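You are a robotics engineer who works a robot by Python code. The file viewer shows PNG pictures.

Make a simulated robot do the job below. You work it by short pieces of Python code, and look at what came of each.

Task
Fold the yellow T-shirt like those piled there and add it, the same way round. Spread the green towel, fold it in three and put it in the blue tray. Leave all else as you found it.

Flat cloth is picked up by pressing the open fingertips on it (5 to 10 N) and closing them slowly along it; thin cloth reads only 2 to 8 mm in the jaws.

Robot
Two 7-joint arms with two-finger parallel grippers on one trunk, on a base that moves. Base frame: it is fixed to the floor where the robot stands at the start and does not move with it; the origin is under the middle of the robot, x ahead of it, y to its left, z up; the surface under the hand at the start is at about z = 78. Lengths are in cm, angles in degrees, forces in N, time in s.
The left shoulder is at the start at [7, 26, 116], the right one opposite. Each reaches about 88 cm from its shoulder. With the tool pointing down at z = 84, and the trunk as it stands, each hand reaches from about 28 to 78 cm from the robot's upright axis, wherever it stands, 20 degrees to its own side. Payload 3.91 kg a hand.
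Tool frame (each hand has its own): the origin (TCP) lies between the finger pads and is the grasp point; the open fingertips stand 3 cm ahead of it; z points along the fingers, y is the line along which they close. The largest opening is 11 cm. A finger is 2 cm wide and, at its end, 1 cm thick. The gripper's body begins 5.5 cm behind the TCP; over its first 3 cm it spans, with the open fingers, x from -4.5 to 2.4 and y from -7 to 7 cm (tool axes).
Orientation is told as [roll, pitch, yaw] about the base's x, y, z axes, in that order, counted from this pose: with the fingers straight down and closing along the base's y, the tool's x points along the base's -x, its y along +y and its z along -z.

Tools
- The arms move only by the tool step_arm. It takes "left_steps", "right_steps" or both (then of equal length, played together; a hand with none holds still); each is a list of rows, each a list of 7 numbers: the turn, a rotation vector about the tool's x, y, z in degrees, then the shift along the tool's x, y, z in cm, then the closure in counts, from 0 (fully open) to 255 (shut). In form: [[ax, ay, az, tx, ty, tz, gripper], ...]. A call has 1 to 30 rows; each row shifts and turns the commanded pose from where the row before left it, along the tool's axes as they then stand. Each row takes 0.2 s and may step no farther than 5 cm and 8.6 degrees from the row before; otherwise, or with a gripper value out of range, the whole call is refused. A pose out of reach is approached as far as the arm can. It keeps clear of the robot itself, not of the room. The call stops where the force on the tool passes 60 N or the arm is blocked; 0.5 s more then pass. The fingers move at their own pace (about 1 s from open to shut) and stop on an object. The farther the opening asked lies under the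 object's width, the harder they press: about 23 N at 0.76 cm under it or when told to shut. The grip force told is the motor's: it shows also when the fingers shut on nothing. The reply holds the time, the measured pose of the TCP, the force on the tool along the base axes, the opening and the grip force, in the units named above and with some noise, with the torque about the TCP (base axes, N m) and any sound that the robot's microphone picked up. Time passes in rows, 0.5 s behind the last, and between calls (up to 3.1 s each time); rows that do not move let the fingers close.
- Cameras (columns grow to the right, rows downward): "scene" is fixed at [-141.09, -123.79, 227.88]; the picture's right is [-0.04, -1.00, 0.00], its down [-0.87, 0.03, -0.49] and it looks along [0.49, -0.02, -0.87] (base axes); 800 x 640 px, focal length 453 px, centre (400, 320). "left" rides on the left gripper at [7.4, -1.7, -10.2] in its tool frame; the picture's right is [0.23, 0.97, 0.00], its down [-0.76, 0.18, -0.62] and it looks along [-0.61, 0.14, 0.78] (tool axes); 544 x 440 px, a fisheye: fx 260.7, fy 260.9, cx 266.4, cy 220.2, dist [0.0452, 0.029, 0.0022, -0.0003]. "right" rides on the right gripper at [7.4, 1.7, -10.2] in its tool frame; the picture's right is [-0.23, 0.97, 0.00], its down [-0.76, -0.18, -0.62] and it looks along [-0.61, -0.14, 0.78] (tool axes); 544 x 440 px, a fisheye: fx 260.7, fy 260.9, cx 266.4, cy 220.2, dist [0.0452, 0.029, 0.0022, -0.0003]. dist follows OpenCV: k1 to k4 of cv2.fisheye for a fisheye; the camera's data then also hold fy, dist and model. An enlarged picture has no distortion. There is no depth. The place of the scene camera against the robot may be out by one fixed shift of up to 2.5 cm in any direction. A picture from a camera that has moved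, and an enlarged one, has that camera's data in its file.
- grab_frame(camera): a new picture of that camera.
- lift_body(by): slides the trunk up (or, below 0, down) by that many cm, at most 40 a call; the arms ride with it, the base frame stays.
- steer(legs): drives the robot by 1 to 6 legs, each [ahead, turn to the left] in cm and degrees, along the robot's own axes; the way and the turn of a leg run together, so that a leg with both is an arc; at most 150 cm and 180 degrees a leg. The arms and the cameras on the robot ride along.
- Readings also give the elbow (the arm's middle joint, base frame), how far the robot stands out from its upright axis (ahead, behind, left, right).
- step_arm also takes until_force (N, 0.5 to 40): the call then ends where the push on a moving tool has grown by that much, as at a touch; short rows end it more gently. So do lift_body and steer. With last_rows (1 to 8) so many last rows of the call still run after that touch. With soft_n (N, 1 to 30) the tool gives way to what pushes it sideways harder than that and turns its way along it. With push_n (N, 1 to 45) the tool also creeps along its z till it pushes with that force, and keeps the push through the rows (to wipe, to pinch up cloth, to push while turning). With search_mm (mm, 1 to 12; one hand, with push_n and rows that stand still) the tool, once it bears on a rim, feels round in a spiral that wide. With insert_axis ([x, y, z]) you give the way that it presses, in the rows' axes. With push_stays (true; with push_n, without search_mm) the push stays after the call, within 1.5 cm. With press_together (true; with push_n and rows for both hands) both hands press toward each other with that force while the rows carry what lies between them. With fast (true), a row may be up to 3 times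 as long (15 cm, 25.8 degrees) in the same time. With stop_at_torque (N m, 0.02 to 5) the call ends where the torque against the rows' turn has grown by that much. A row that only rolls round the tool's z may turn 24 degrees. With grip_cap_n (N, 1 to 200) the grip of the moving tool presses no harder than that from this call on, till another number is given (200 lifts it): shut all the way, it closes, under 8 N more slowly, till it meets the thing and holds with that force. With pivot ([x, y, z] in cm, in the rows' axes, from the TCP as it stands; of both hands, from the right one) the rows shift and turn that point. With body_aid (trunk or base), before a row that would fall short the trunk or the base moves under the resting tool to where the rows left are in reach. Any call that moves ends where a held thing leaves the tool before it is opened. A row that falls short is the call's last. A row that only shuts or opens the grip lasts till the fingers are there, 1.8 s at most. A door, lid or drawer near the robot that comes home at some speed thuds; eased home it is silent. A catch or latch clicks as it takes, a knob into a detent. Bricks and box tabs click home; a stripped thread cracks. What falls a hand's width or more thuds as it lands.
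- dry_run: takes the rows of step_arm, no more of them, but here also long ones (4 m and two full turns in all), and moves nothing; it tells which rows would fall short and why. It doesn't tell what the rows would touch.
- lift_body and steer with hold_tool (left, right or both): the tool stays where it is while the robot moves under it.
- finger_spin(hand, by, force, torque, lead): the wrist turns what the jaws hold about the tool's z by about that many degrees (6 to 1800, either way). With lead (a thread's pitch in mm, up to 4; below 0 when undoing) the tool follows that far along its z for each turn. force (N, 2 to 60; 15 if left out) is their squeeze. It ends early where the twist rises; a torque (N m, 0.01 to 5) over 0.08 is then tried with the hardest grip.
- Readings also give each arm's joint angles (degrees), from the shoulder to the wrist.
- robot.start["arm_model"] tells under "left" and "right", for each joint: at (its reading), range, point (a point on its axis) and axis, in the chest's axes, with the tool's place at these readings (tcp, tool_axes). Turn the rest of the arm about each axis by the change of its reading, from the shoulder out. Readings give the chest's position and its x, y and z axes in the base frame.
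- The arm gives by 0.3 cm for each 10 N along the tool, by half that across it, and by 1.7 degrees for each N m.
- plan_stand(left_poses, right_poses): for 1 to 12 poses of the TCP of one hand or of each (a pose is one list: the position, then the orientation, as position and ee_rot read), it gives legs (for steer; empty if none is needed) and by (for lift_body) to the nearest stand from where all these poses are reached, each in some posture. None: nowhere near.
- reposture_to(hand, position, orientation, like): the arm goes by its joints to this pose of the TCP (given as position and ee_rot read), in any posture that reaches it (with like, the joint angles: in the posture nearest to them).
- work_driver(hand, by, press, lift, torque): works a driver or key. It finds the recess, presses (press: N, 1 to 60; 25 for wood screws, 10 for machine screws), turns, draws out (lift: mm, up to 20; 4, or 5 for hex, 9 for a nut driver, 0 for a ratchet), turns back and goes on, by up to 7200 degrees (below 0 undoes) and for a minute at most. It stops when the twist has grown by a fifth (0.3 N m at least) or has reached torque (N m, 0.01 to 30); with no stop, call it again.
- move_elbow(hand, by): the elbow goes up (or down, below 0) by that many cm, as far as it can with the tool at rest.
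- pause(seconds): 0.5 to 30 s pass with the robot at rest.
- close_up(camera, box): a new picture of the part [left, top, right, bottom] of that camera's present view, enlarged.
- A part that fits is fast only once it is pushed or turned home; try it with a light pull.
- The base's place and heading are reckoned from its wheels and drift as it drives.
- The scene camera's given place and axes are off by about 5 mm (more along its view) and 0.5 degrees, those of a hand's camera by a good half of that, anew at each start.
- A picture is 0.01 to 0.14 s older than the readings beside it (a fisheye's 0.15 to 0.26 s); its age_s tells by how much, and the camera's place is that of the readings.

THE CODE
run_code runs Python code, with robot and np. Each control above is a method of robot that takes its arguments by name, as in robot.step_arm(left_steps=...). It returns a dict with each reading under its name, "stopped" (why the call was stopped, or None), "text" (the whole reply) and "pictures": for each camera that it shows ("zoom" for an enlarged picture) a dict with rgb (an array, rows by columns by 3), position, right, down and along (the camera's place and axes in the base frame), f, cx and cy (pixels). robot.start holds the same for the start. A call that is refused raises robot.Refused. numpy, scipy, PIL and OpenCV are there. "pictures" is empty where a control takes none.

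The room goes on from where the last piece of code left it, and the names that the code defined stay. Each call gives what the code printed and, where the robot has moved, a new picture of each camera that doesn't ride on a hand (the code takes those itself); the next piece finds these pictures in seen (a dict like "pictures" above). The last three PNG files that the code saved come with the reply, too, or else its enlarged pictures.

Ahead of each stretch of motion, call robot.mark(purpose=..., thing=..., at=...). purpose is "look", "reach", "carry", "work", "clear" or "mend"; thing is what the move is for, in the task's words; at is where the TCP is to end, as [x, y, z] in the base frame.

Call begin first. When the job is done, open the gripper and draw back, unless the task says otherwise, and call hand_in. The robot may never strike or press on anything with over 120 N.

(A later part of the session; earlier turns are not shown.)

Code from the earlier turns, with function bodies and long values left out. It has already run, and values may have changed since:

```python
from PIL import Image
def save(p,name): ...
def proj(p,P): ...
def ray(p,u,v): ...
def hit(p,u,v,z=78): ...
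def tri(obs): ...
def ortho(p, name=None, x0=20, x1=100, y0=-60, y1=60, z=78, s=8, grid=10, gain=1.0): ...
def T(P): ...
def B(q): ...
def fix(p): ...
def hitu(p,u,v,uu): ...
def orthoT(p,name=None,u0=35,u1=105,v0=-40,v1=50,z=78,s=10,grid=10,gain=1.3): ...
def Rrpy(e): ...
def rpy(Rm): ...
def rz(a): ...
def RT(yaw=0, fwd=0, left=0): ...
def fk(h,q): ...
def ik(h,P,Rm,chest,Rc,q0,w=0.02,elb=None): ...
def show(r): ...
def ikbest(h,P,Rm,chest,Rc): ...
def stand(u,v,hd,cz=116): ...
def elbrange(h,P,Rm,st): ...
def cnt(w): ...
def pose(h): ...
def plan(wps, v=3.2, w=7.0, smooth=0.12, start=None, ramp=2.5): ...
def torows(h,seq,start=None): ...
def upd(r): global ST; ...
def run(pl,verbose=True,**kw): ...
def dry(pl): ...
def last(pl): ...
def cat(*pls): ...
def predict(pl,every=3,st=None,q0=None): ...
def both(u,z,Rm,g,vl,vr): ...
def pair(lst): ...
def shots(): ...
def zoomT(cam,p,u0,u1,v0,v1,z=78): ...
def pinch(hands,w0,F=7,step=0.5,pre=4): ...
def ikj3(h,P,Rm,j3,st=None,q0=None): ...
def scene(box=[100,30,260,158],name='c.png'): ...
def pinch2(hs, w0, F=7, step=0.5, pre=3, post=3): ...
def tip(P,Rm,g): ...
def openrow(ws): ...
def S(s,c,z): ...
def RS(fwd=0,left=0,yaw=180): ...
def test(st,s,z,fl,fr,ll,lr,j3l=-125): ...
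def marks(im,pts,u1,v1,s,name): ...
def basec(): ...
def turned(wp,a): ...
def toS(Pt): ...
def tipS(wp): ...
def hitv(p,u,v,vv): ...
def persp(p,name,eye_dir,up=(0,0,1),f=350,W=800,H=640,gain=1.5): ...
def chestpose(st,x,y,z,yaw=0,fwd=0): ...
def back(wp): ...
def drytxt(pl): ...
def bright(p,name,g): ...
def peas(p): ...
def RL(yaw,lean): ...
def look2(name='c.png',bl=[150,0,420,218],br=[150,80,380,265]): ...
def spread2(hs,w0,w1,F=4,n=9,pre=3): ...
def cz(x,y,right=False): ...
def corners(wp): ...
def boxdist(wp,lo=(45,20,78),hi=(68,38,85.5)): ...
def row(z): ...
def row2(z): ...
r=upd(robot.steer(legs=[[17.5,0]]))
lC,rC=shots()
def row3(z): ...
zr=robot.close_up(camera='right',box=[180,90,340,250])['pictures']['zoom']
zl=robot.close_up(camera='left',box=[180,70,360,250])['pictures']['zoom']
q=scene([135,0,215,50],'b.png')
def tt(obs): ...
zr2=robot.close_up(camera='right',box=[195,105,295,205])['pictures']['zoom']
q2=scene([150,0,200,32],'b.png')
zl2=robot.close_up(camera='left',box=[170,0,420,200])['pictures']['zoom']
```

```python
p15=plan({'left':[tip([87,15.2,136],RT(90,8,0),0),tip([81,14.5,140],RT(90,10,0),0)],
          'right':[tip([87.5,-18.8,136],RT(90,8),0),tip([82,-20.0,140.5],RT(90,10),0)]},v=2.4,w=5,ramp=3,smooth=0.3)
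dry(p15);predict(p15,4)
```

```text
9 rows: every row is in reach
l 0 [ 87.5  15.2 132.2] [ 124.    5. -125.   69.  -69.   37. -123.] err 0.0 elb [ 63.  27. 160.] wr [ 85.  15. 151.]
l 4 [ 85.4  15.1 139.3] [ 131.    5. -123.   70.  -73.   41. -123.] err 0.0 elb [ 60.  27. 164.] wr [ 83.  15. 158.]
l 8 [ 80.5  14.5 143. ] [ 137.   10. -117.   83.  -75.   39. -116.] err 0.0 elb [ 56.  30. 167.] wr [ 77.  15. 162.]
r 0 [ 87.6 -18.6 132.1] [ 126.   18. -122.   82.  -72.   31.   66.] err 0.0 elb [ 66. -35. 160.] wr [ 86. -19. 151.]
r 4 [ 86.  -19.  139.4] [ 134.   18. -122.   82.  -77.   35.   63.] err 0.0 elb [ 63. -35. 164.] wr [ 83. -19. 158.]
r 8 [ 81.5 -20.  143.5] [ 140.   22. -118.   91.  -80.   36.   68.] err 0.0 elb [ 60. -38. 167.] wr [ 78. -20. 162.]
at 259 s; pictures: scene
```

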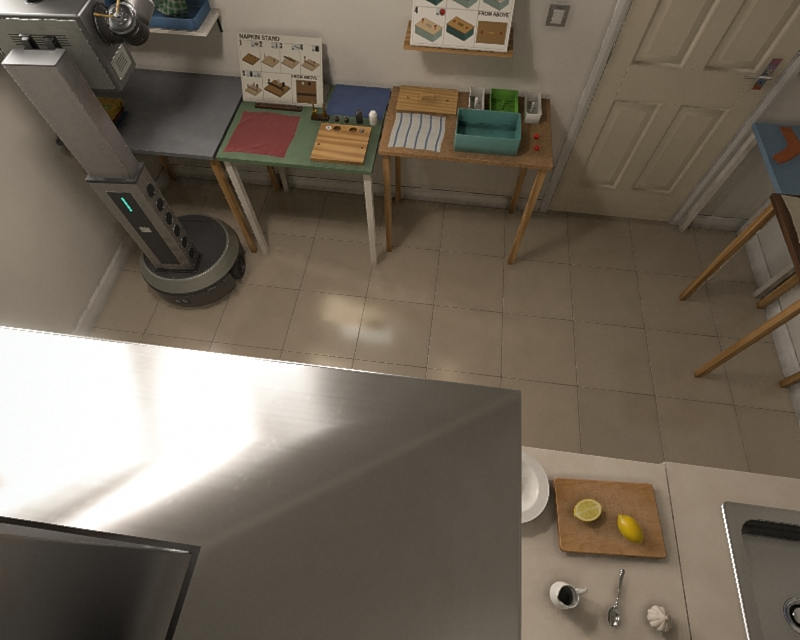

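```python
robot.mark(purpose='mend',thing='green towel',at=list(map(float,B([59.5,11.6,81.5]))))
r=run(p15)
r=upd(robot.steer(legs=[[-17.5,0]]));show(r)
l,r_=shots()
Image.fromarray(np.clip(np.hstack([l['rgb'],r_['rgb']])*1.3,0,255).astype(np.uint8)).save('a.png')
q=scene([80,0,230,90],'b.png')
```

```text
left T [ 80.19  14.49 143.15] rot [-10.1, 0.0, 80.6] F [0.4, 0.0, -0.2] w 1.01 22.6 elbT [ 55.44  29.65 167.5 ] q [138.9, 9.7, -119.7, 83.5, -72.0, 40.6, -114.5]
right T [ 81.19 -20.01 143.58] rot [-10.0, 0.3, 80.8] F [0.4, -0.2, -0.1] w 0.88 22.4 elbT [ 57.99 -36.71 168.4 ] q [143.6, 20.2, -124.7, 92.5, -72.9, 39.2, 69.9]
t 261.5 stopped None base [24.07, -7.29, -4.3] chest [24.29, -6.79, 140.1] [("left joints allow a turn about the tool's z of", [70.0, -290.0]), ("right joints allow a turn about the tool's z of", [100.0, -250.0])]
left T [ 62.46  12.88 143.07] rot [-10.1, 0.0, 80.5] F [0.7, -0.3, 0.2] w 1.01 22.4 elbT [ 37.76  28.07 167.5 ] q [138.8, 9.7, -119.6, 83.6, -71.9, 40.5, -114.4]
right T [ 63.39 -21.62 143.58] rot [-10.3, 0.2, 80.7] F [-0.3, 0.1, 0.2] w 0.88 22.9 elbT [ 40.25 -38.5  168.4 ] q [143.7, 20.4, -124.5, 92.9, -72.8, 38.8, 70.3]
t 263.6 stopped None base [6.56, -5.45, -4.6] chest [6.53, -5.42, 140.11] []
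at 264 s; pictures: scene, a.png, b.png
```

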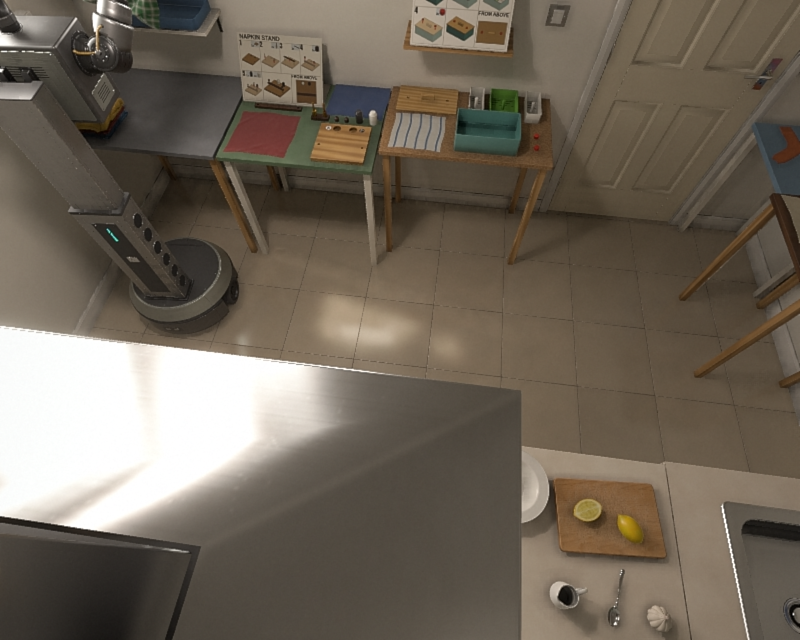

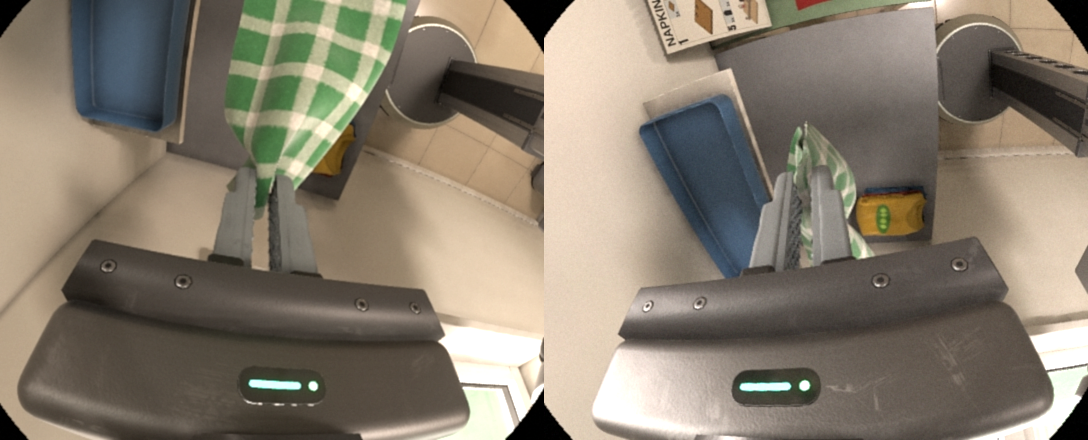

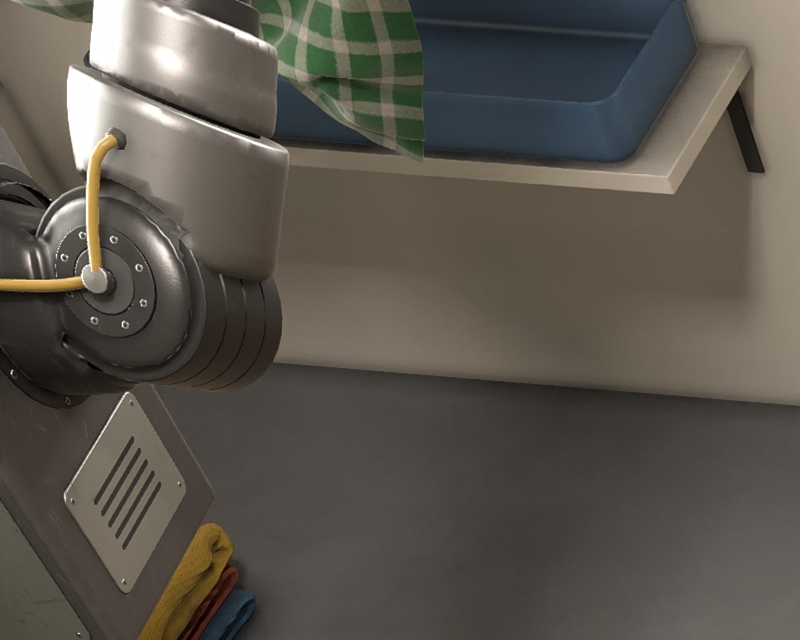

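```python
r=upd(robot.lift_body(by=-26));show(r)
l,r_=shots()
zl,zr=look2('a.png',[170,0,430,260],[190,90,370,270])
q=scene([100,20,240,132],'b.png')
```

```text
left T [ 62.54  12.86 117.11] rot [-10.1, 0.0, 80.5] F [0.5, 0.1, 0.3] w 1.01 23.2 elbT [ 37.86  28.09 141.5 ] q [138.7, 9.7, -119.5, 83.5, -72.1, 40.4, -114.5]
right T [ 63.47 -21.61 117.62] rot [-10.3, 0.2, 80.7] F [0.2, 0.1, -0.1] w 0.88 22.8 elbT [ 40.23 -38.4  142.4 ] q [143.7, 20.3, -124.6, 92.8, -72.6, 38.9, 70.3]
t 270.7 stopped None base [6.57, -5.45, -4.6] chest [6.56, -5.42, 114.17] []
at 271 s; pictures: scene, a.png, b.png
```

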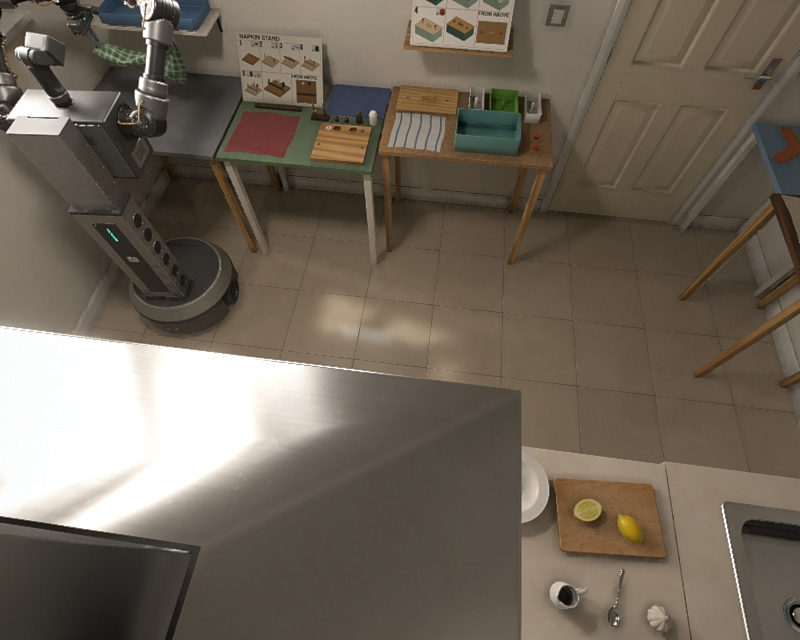

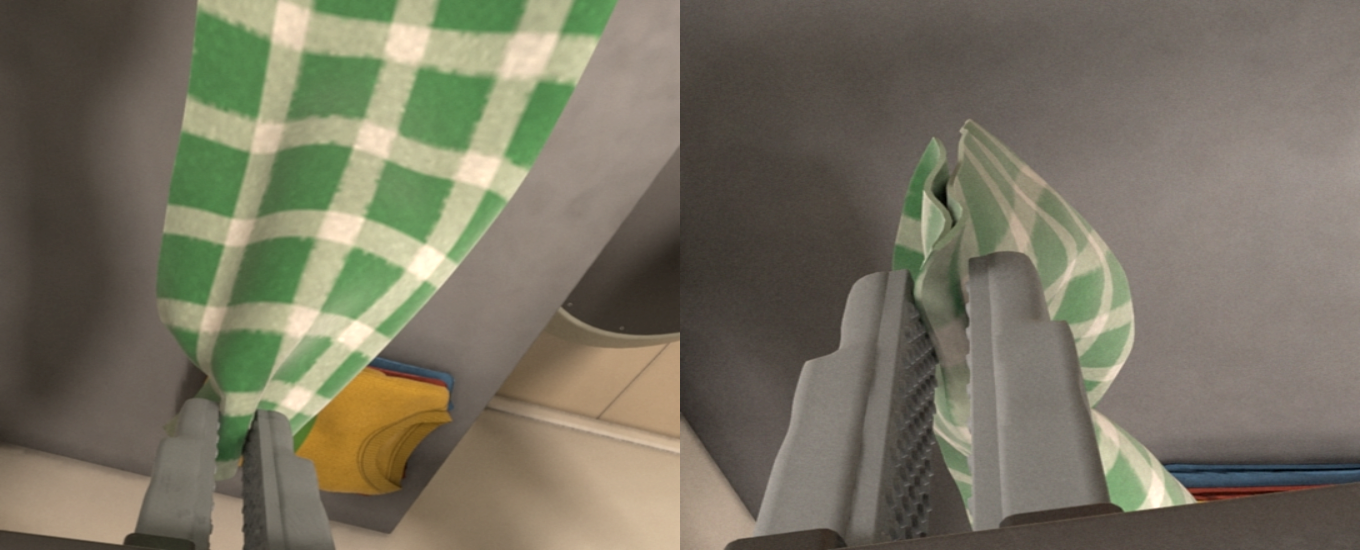

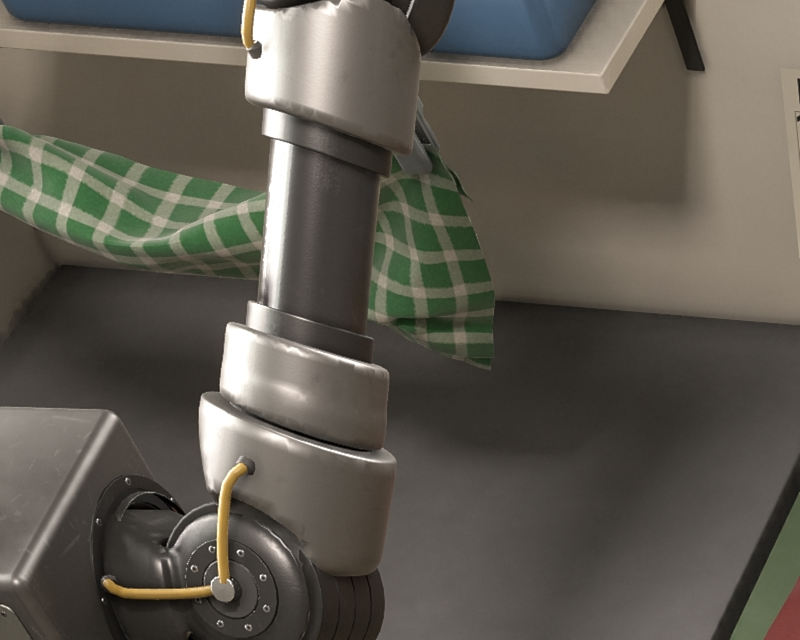

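```python
p16=plan({'left':[tip([62,11.6,102],RT(90,8,1),0),tip([60.3,11.6,91],RT(90,3,2),0),tip([59.6,11.6,84.5],RT(90,0,2),0)],
          'right':[tip([72.5,-21.0,101.5],RT(90,12),0),tip([62.5,-22.8,90.5],RT(90,10),0),tip([55.0,-23.8,84.5],RT(90,8),0)]},v=2.4,w=5,ramp=3,smooth=0.15)
dry(p16);predict(p16,3)
```

```text
19 rows: every row is in reach
l 0 [ 62.5  12.8 116.5] [ 138.   10. -119.   84.  -72.   40. -114.] err 0.0 elb [ 38.  28. 141.] wr [ 59.  13. 135.]
l 3 [ 62.1  12.3 111.8] [ 134.   11. -118.   90.  -69.   34. -108.] err 0.0 elb [ 40.  29. 139.] wr [ 59.  12. 131.]
l 6 [ 61.7  11.7 106.3] [ 129.   11. -118.   95.  -67.   28. -103.] err 0.0 elb [ 42.  30. 137.] wr [ 59.  11. 125.]
l 9 [ 61.   11.5 100.5] [ 123.   11. -119.   97.  -65.   23. -100.] err 0.0 elb [ 44.  30. 133.] wr [ 59.  11. 119.]
l 12 [60.3 11.5 95.4] [ 118.   10. -121.   98.  -63.   20.  -99.] err 0.0 elb [ 46.  29. 130.] wr [ 59.  11. 114.]
l 15 [59.9 11.5 90.6] [ 113.   10. -122.   97.  -61.   17.  -99.] err 0.0 elb [ 47.  29. 127.] wr [ 59.  11. 110.]
l 18 [59.6 11.5 87.5] [ 109.    9. -124.   95.  -60.   16. -100.] err 0.0 elb [ 48.  29. 125.] wr [ 60.  11. 106.]
r 0 [ 63.9 -21.6 117. ] [ 143.   20. -125.   93.  -72.   38.   70.] err 0.0 elb [ 41. -38. 142.] wr [ 60. -22. 136.]
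r 3 [ 67.2 -21.3 111.8] [ 136.   20. -126.   91.  -68.   32.   71.] err 0.0 elb [ 44. -38. 139.] wr [ 64. -21. 130.]
r 6 [ 70.6 -21.1 105.9] [ 129.   19. -128.   87.  -63.   26.   71.] err 0.0 elb [ 47. -37. 136.] wr [ 67. -21. 124.]
r 9 [ 67.8 -21.7 100. ] [ 125.   23. -128.   98.  -60.   18.   77.] err 0.0 elb [ 48. -39. 133.] wr [ 64. -22. 119.]
r 12 [ 63.2 -22.6  94.9] [ 122.   26. -128.  110.  -59.    9.   84.] err 0.0 elb [ 48. -42. 131.] wr [ 60. -23. 114.]
r 15 [ 58.1 -23.3  90.3] [ 118.   28. -129.  120.  -57.    1.   91.] err 0.0 elb [ 49. -43. 129.] wr [ 55. -23. 109.]
r 18 [ 54.6 -23.8  87.5] [ 115.   29. -130.  126.  -56.   -5.   95.] err 0.0 elb [ 50. -43. 127.] wr [ 52. -24. 106.]
at 271 s; pictures: scene
```

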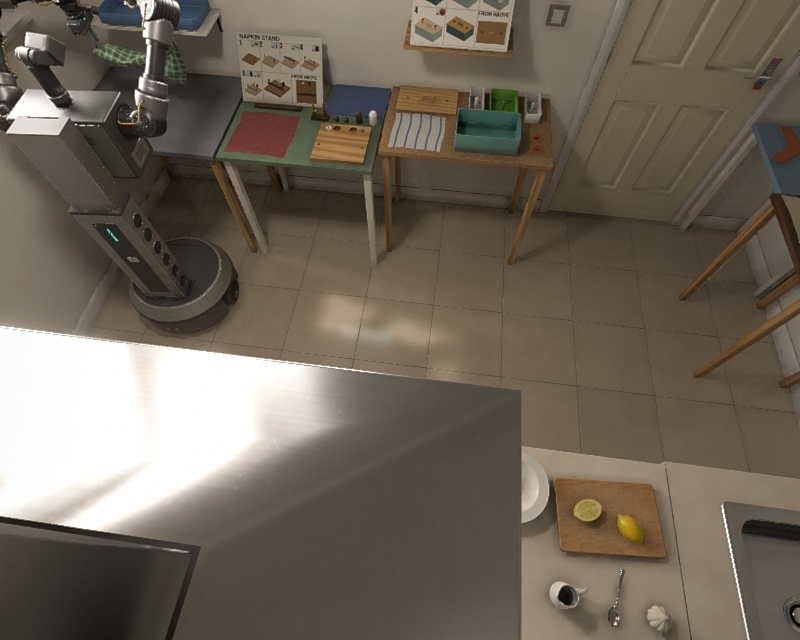

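```python
robot.mark(purpose='mend',thing='green towel',at=list(map(float,B([59.5,11.6,81.5]))))
r=run(p16)
l,r_=shots()
Image.fromarray(np.clip(np.hstack([l['rgb'],r_['rgb']])*1.3,0,255).astype(np.uint8)).save('a.png')
q=scene([140,80,240,160],'b.png')
```

```text
left T [59.49 11.53 87.45] rot [0.0, -1.8, 80.7] F [0.8, 0.2, 0.3] w 1.0 22.4 elbT [ 47.97  28.83 124.79] q [109.0, 9.4, -123.4, 95.8, -60.1, 15.4, -99.9]
right T [ 54.56 -23.86  87.43] rot [-7.8, 0.2, 80.7] F [0.4, -0.4, 0.2] w 0.88 22.7 elbT [ 49.67 -44.05 125.4 ] q [112.5, 30.7, -125.3, 126.2, -61.0, -5.3, 94.9]
t 275.2 stopped None base [6.57, -5.45, -4.6] chest [6.56, -5.45, 114.13] [("left joints allow a turn about the tool's z of", [80.0, -280.0]), ("right joints allow a turn about the tool's z of", [70.0, -260.0])]
at 276 s; pictures: scene, a.png, b.png
```

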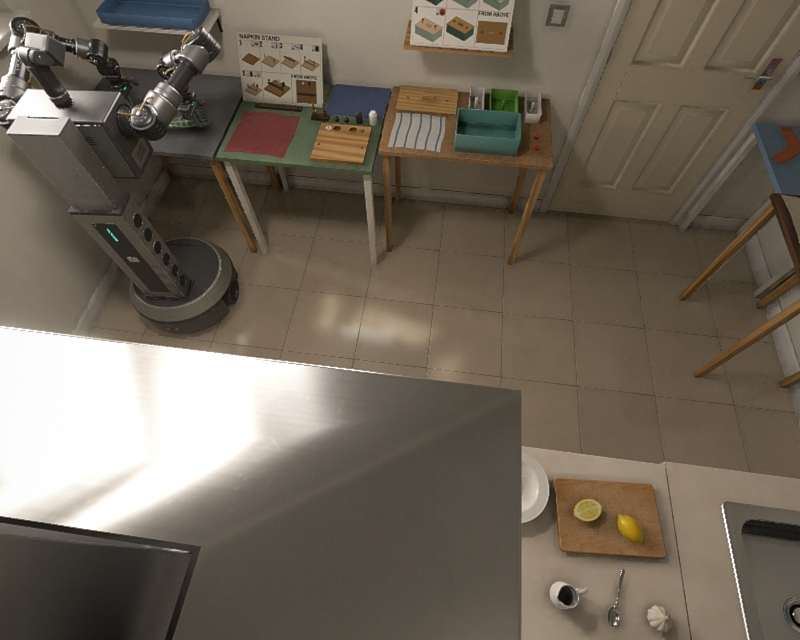

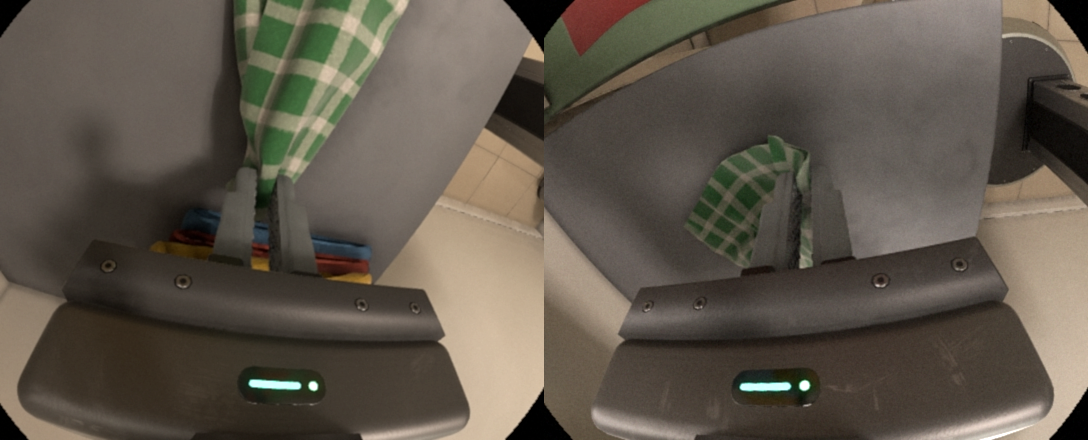

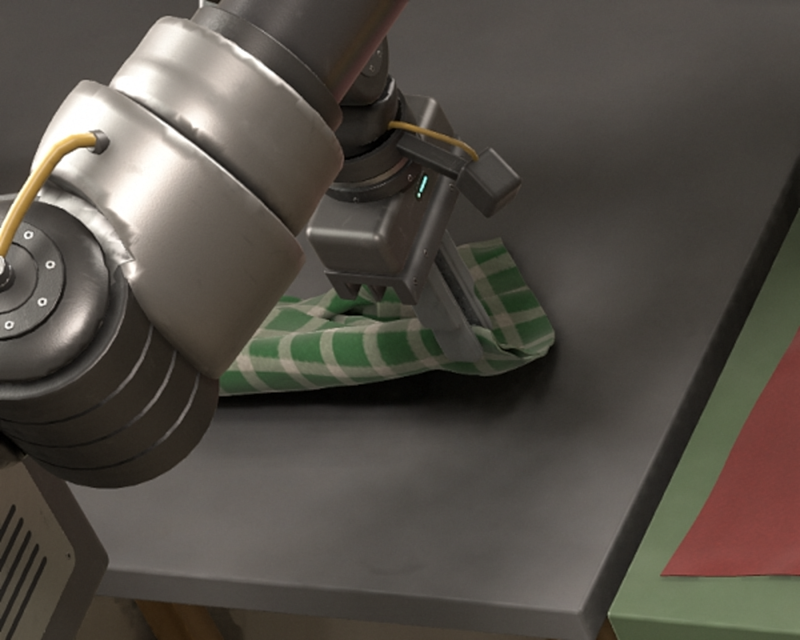

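```python
a=orthoT(l,None,46,78,-6,18,80,s=20,grid=2);b=orthoT(q,None,46,78,-30,0,78.4,s=20,grid=2);c=orthoT(r_,None,46,78,-30,-6,78.4,s=20,grid=2,gain=1.8)
Image.fromarray(np.hstack([a,b,c])).save('a.png')
zl,zr=look2('b.png',[170,0,430,260],[130,110,310,290])
```

```text
at 276 s; pictures: a.png, b.png
```

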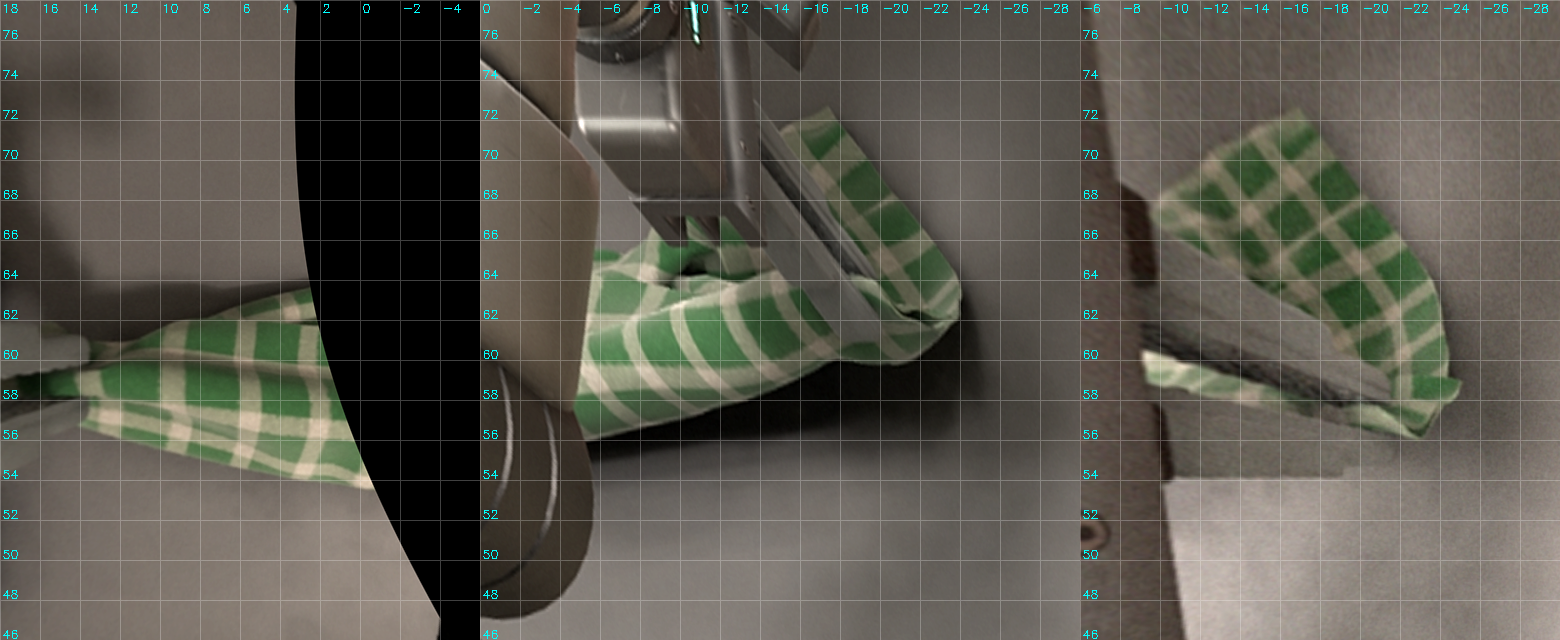

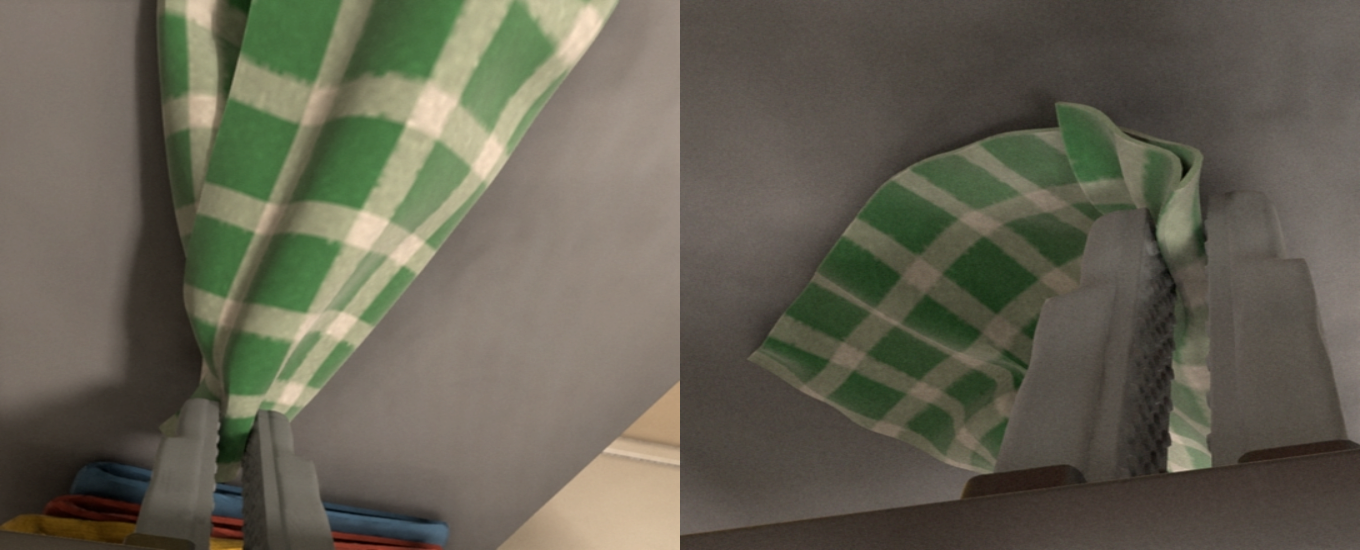

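```python
p17=plan({'left':[tip([59.6,11.6,81.5],RT(90,0,2),0),tip([59.5,11.7,78.9],RT(90,0,2),0)],
          'right':[tip([52.3,-24.0,81.8],RT(90,4),0),tip([50.5,-24.0,79.6],RT(90,0),0)]},v=1.0,w=5,ramp=2)
robot.mark(purpose='mend',thing='green towel',at=list(map(float,p17['right'][-1][0])))
r=run(p17)
l,r_=shots()
zl,zr=look2('a.png',[150,0,430,280],[60,80,330,300])
q=scene([150,90,230,154],'b.png')
a=orthoT(l,None,44,76,-6,18,79,s=20,grid=2);b=orthoT(q,None,44,76,-30,0,78.4,s=20,grid=2);c=orthoT(r_,None,44,76,-30,-6,78.4,s=20,grid=2,gain=1.8)
Image.fromarray(np.hstack([a,b,c])).save('c.png')
```

```text
left T [59.53 11.57 81.95] rot [0.1, -2.3, 80.7] F [0.6, -0.1, 0.6] w 1.0 22.6 elbT [ 49.02  27.99 120.8 ] q [102.9, 7.9, -125.7, 92.6, -57.9, 10.9, -101.0]
right T [ 50.5  -23.96  82.56] rot [0.0, -0.3, 80.8] F [0.3, -0.3, 0.3] w 0.88 22.8 elbT [ 50.77 -44.58 120.5 ] q [104.0, 31.8, -123.9, 126.4, -61.4, -5.4, 94.3]
t 277.9 stopped None base [6.57, -5.45, -4.6] chest [6.54, -5.41, 114.11] [("left joints allow a turn about the tool's z of", [80.0, -280.0]), ("right joints allow a turn about the tool's z of", [70.0, -260.0])]
at 278 s; pictures: scene, a.png, b.png, c.png
```

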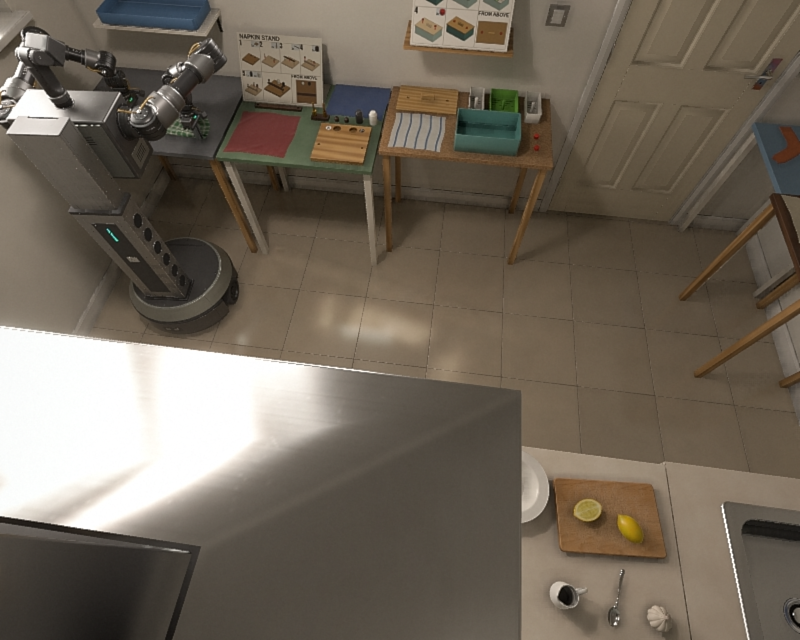

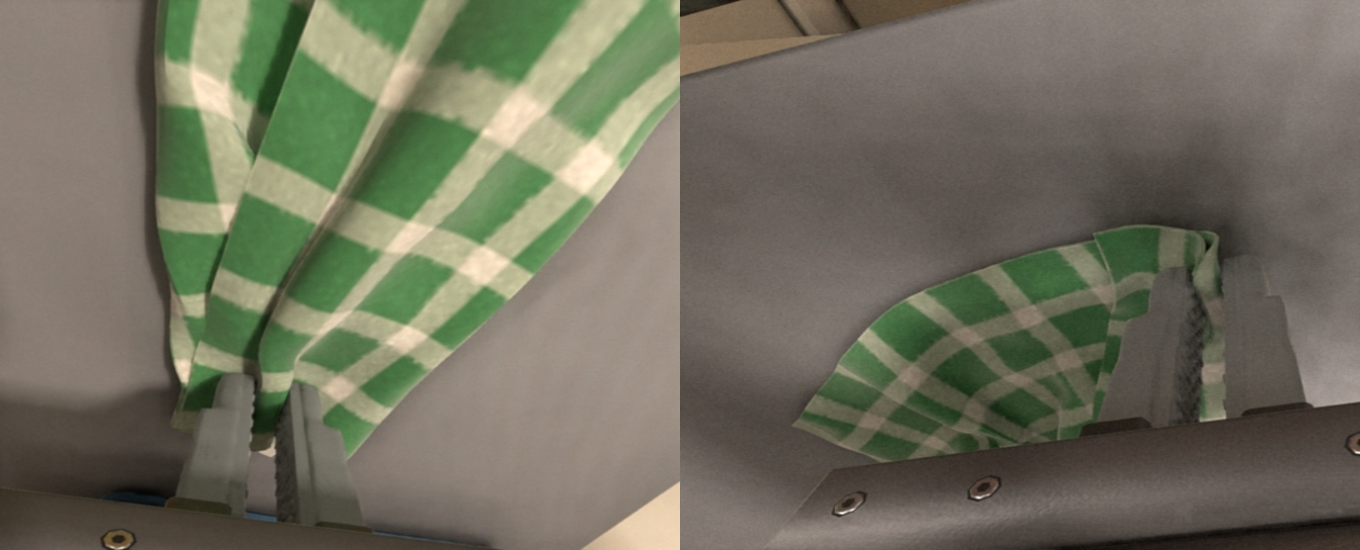

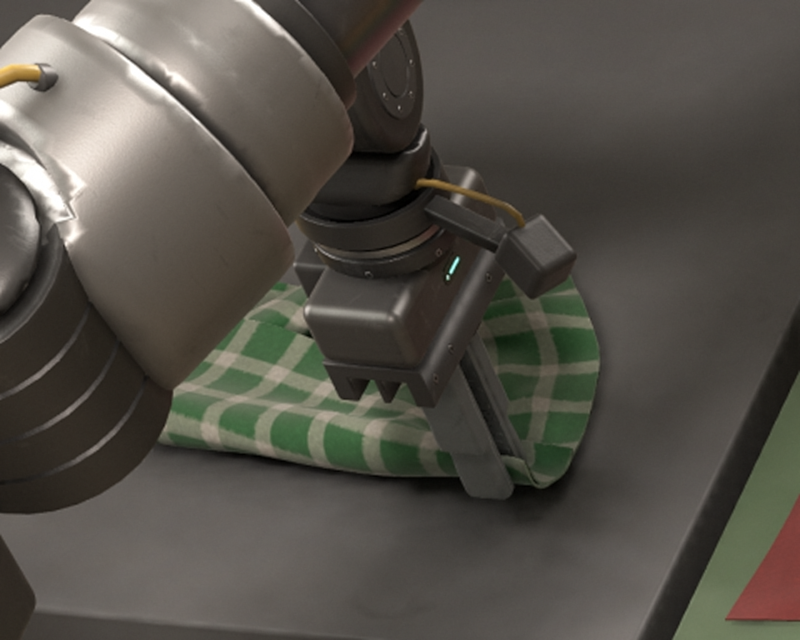

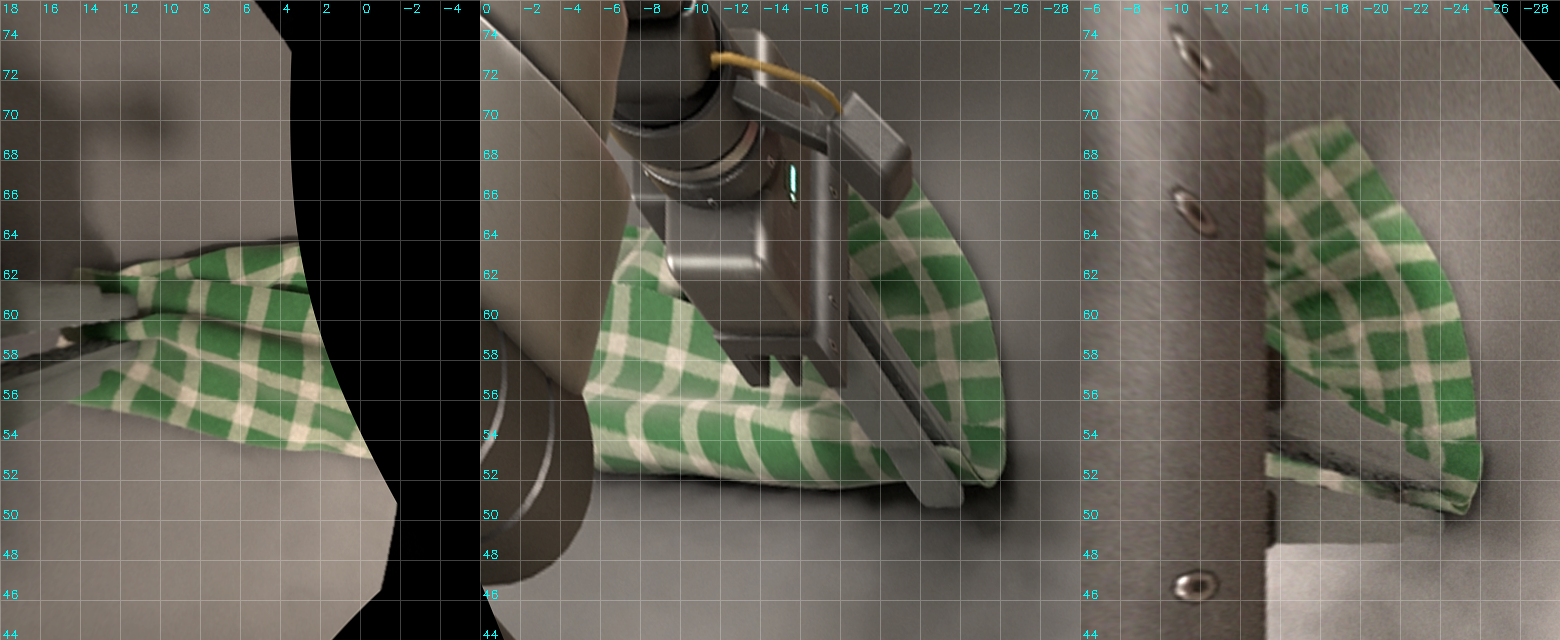

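```python
po=openrow({'right':2.2})
p18=plan({'right':[tip([50.3,-24.0,82.3],RT(90,0),2.2),tip([54.5,-23.8,83.0],RT(90,-2),0.8)]},v=1.6,w=5,ramp=2,start=last(po),smooth=0.25)
robot.mark(purpose='mend',thing='green towel',at=list(map(float,B([56,-23.5,81.3]))))
r=run(cat(po,p18))
l,r_=shots()
zr=robot.close_up(camera='right',box=[100,70,380,290])['pictures']['zoom'];bright(zr,'a.png',1.8)
q=scene([150,90,230,154],'b.png')
b=orthoT(q,None,44,76,-30,0,78.4,s=20,grid=2);c=orthoT(r_,None,44,76,-30,-6,78.4,s=20,grid=2,gain=1.8)
Image.fromarray(np.hstack([b,c])).save('c.png')
```

```text
left T [59.53 11.56 81.95] rot [0.1, -2.3, 80.7] F [0.7, -0.1, 0.6] w 1.0 22.5 elbT [ 49.02  27.99 120.8 ] q [102.9, 7.9, -125.7, 92.6, -57.9, 11.0, -101.0]
right T [ 54.56 -23.82  86.  ] rot [1.6, 0.3, 80.6] F [0.2, -0.7, 0.3] w 0.97 0.0 elbT [ 50.33 -44.35 122.9 ] q [107.9, 31.3, -121.7, 118.4, -63.8, 4.9, 88.4]
t 280.4 stopped None base [6.57, -5.45, -4.6] chest [6.55, -5.43, 114.11] [("right joints allow a turn about the tool's z of", [80.0, -260.0])]
at 280 s; pictures: scene, a.png, b.png, c.png
```

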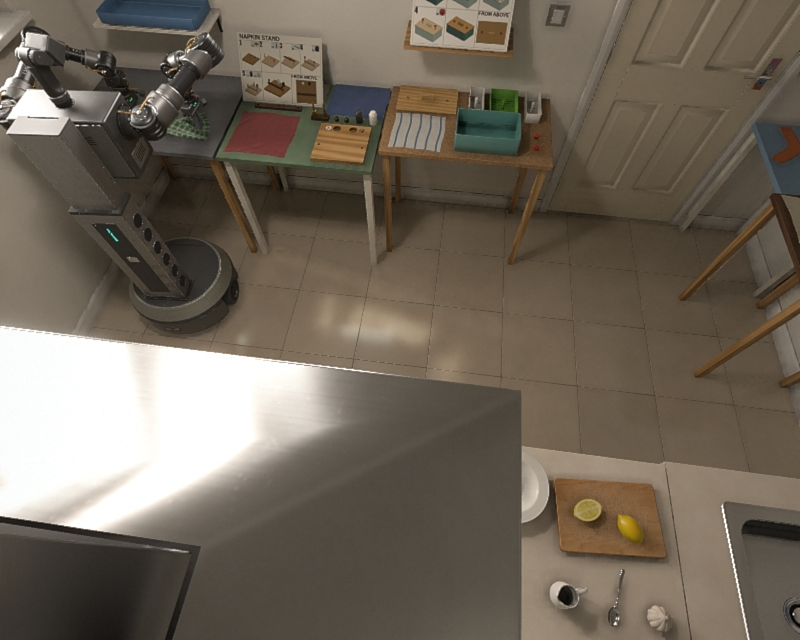

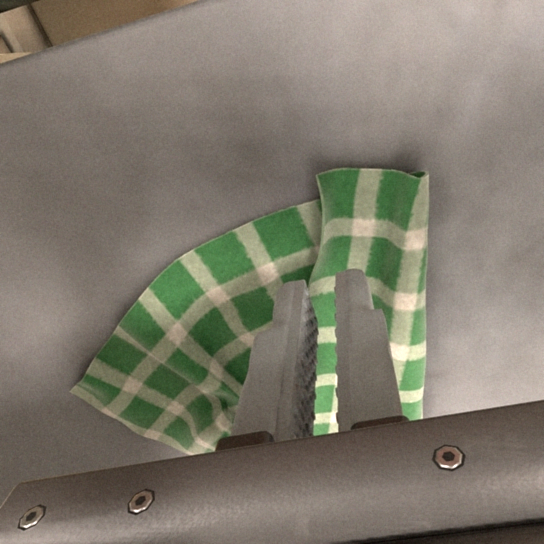

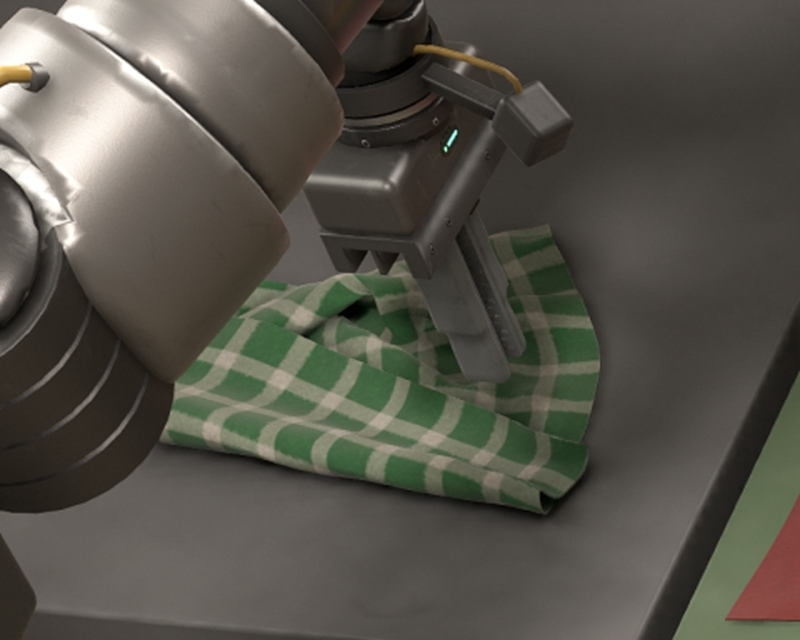

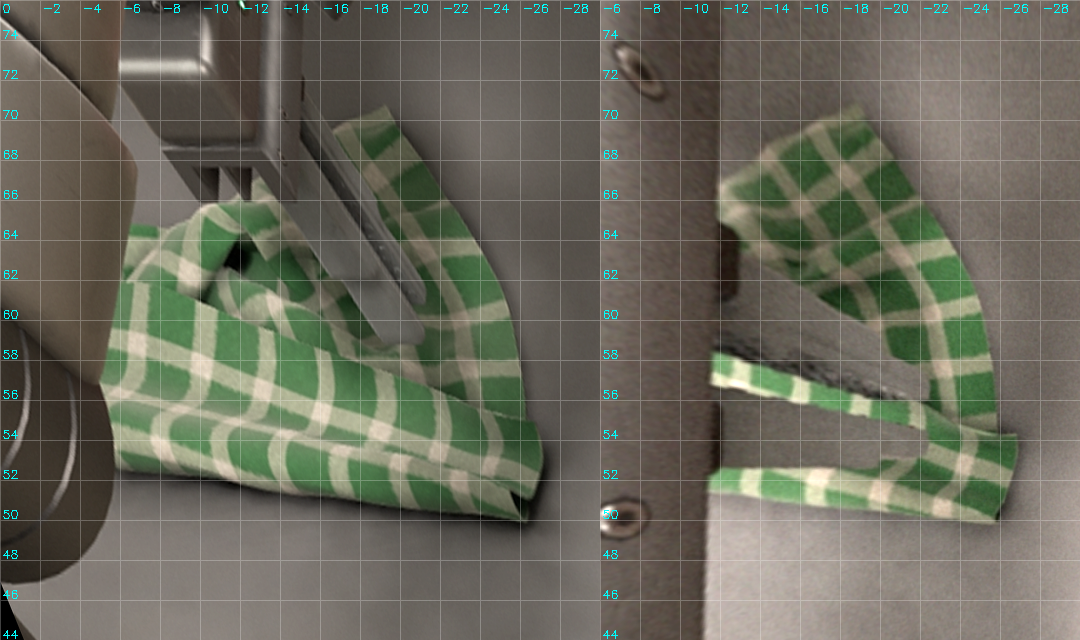

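```python
p19=plan({'right':[tip([62,-21.5,83.5],RT(107,0),1.8),tip([68.3,-18.6,81.5],RT(124,0),2.6)]},v=2.4,w=7,ramp=2,smooth=0.25)
dry(p19);predict(p19,5)
robot.mark(purpose='mend',thing='green towel',at=list(map(float,B([68.4,-18.6,81.2]))))
r=run(p19)
l,r_=shots()
zr=robot.close_up(camera='right',box=[140,50,420,290])['pictures']['zoom'];bright(zr,'a.png',1.8)
q=scene([150,90,230,154],'b.png')
c=orthoT(r_,'c.png',54,76,-30,-8,78.3,s=30,grid=2,gain=1.8)
```

```text
8 rows: every row is in reach
r 0 [ 55.6 -23.5  86.1] [ 108.   31. -122.  116.  -64.    6.   85.] err 0.0 elb [ 51. -44. 123.] wr [ 56. -23. 105.]
r 5 [ 65.5 -19.9  85.4] [ 106.   20. -126.   91.  -59.   15.   49.] err 0.0 elb [ 53. -37. 123.] wr [ 66. -20. 104.]
r 7 [ 68.3 -18.6  84.5] [ 105.   15. -128.   82.  -57.   19.   38.] err 0.0 elb [ 53. -34. 122.] wr [ 68. -19. 103.]
left T [59.56 11.59 81.94] rot [0.1, -2.3, 80.7] F [0.3, 0.0, 0.8] w 1.0 22.3 elbT [ 49.02  27.99 120.8 ] q [102.9, 7.9, -125.8, 92.5, -57.9, 11.1, -101.1]
right T [ 68.26 -18.56  84.5 ] rot [0.1, -0.2, 114.9] F [0.3, -0.6, 0.2] w 2.57 0.1 elbT [ 53.35 -34.33 121.6 ] q [104.6, 15.5, -128.1, 82.1, -57.9, 18.7, 37.6]
t 282.5 stopped None base [6.57, -5.45, -4.6] chest [6.54, -5.43, 114.06] [("right joints allow a turn about the tool's z of", [140.0, -220.0])]
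at 282 s; pictures: scene, a.png, b.png, c.png
```

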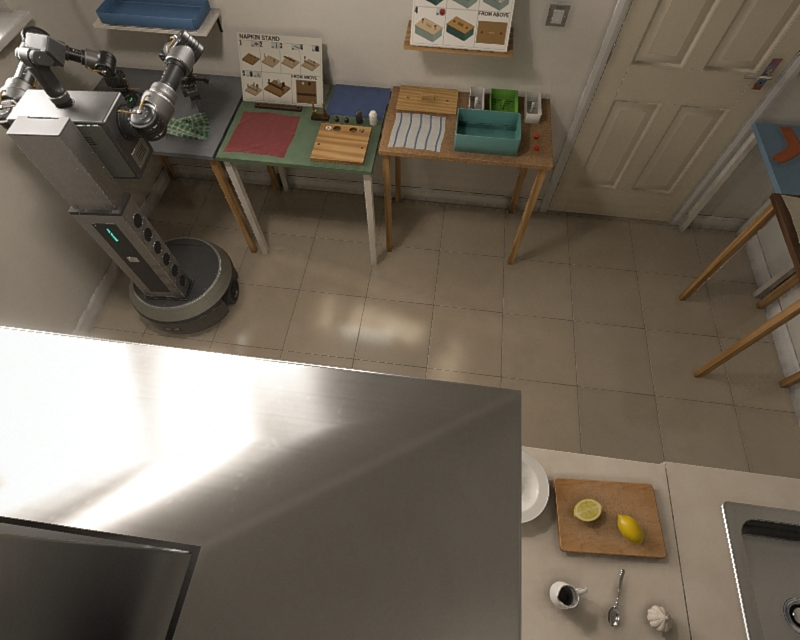

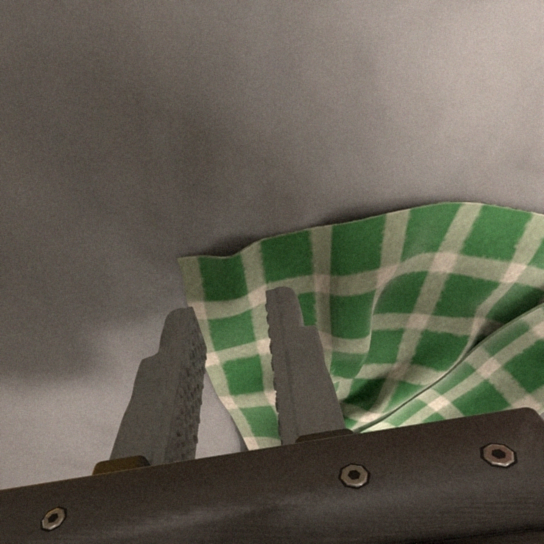

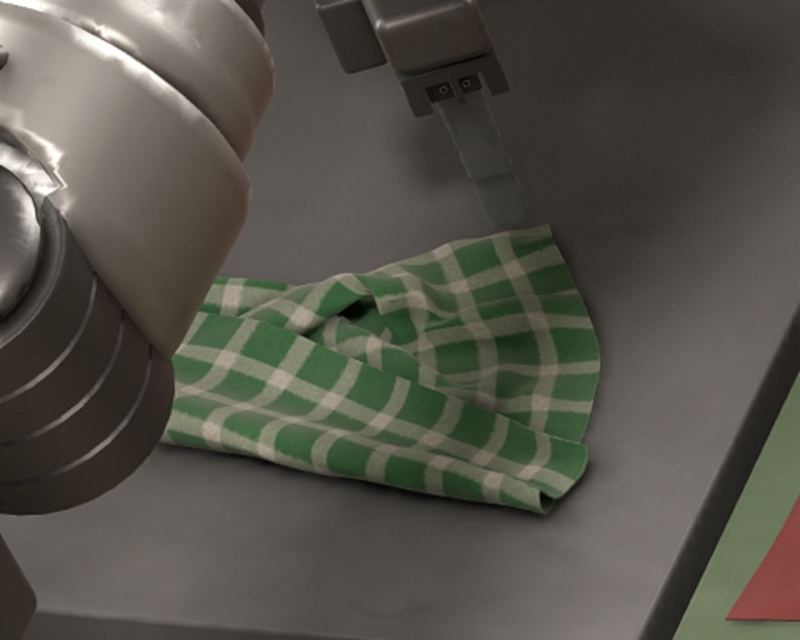

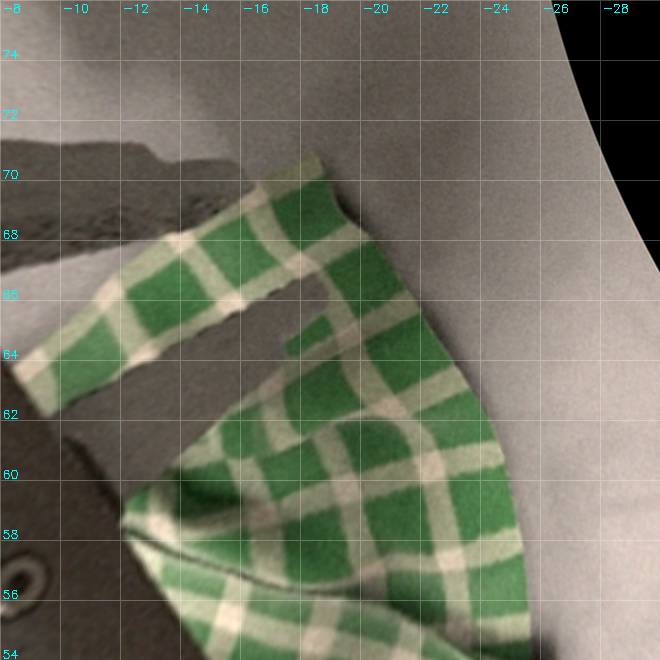

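```python
p20=plan({'right':[tip([68.8,-17.9,78.45],RT(121,0),2.57)]},v=1.2,w=5,ramp=2)
robot.mark(purpose='mend',thing='green towel',at=list(map(float,p20['right'][-1][0])))
r=run(p20,verbose=False)
r=pinch2({'right':None},2.57,F=7,step=0.4,pre=2)
zr=robot.close_up(camera='right',box=[170,90,370,270])['pictures']['zoom'];bright(zr,'a.png',1.8)
```

```text
left T [59.52 11.6  81.96] rot [0.1, -2.3, 80.7] F [0.1, 0.0, 0.6] w 1.0 22.6 elbT [ 49.02  27.99 120.8 ] q [102.9, 7.9, -125.8, 92.5, -57.9, 11.0, -101.1]
right T [ 68.84 -17.87  81.18] rot [-0.1, 0.2, 111.4] F [-0.5, -1.0, 7.1] w 0.29 6.3 elbT [ 53.98 -33.21 118.8 ] q [100.2, 13.8, -128.0, 77.8, -56.9, 16.7, 39.7]
t 290.8 stopped None base [6.57, -5.45, -4.6] chest [6.48, -5.4, 114.06] [('left_mean force', [0.23, -0.13, 0.59]), ('right_mean force', [-0.42, -0.92, 6.66]), ("right joints allow a turn about the tool's z of", [140.0, -220.0])]
at 291 s; pictures: scene, a.png
```

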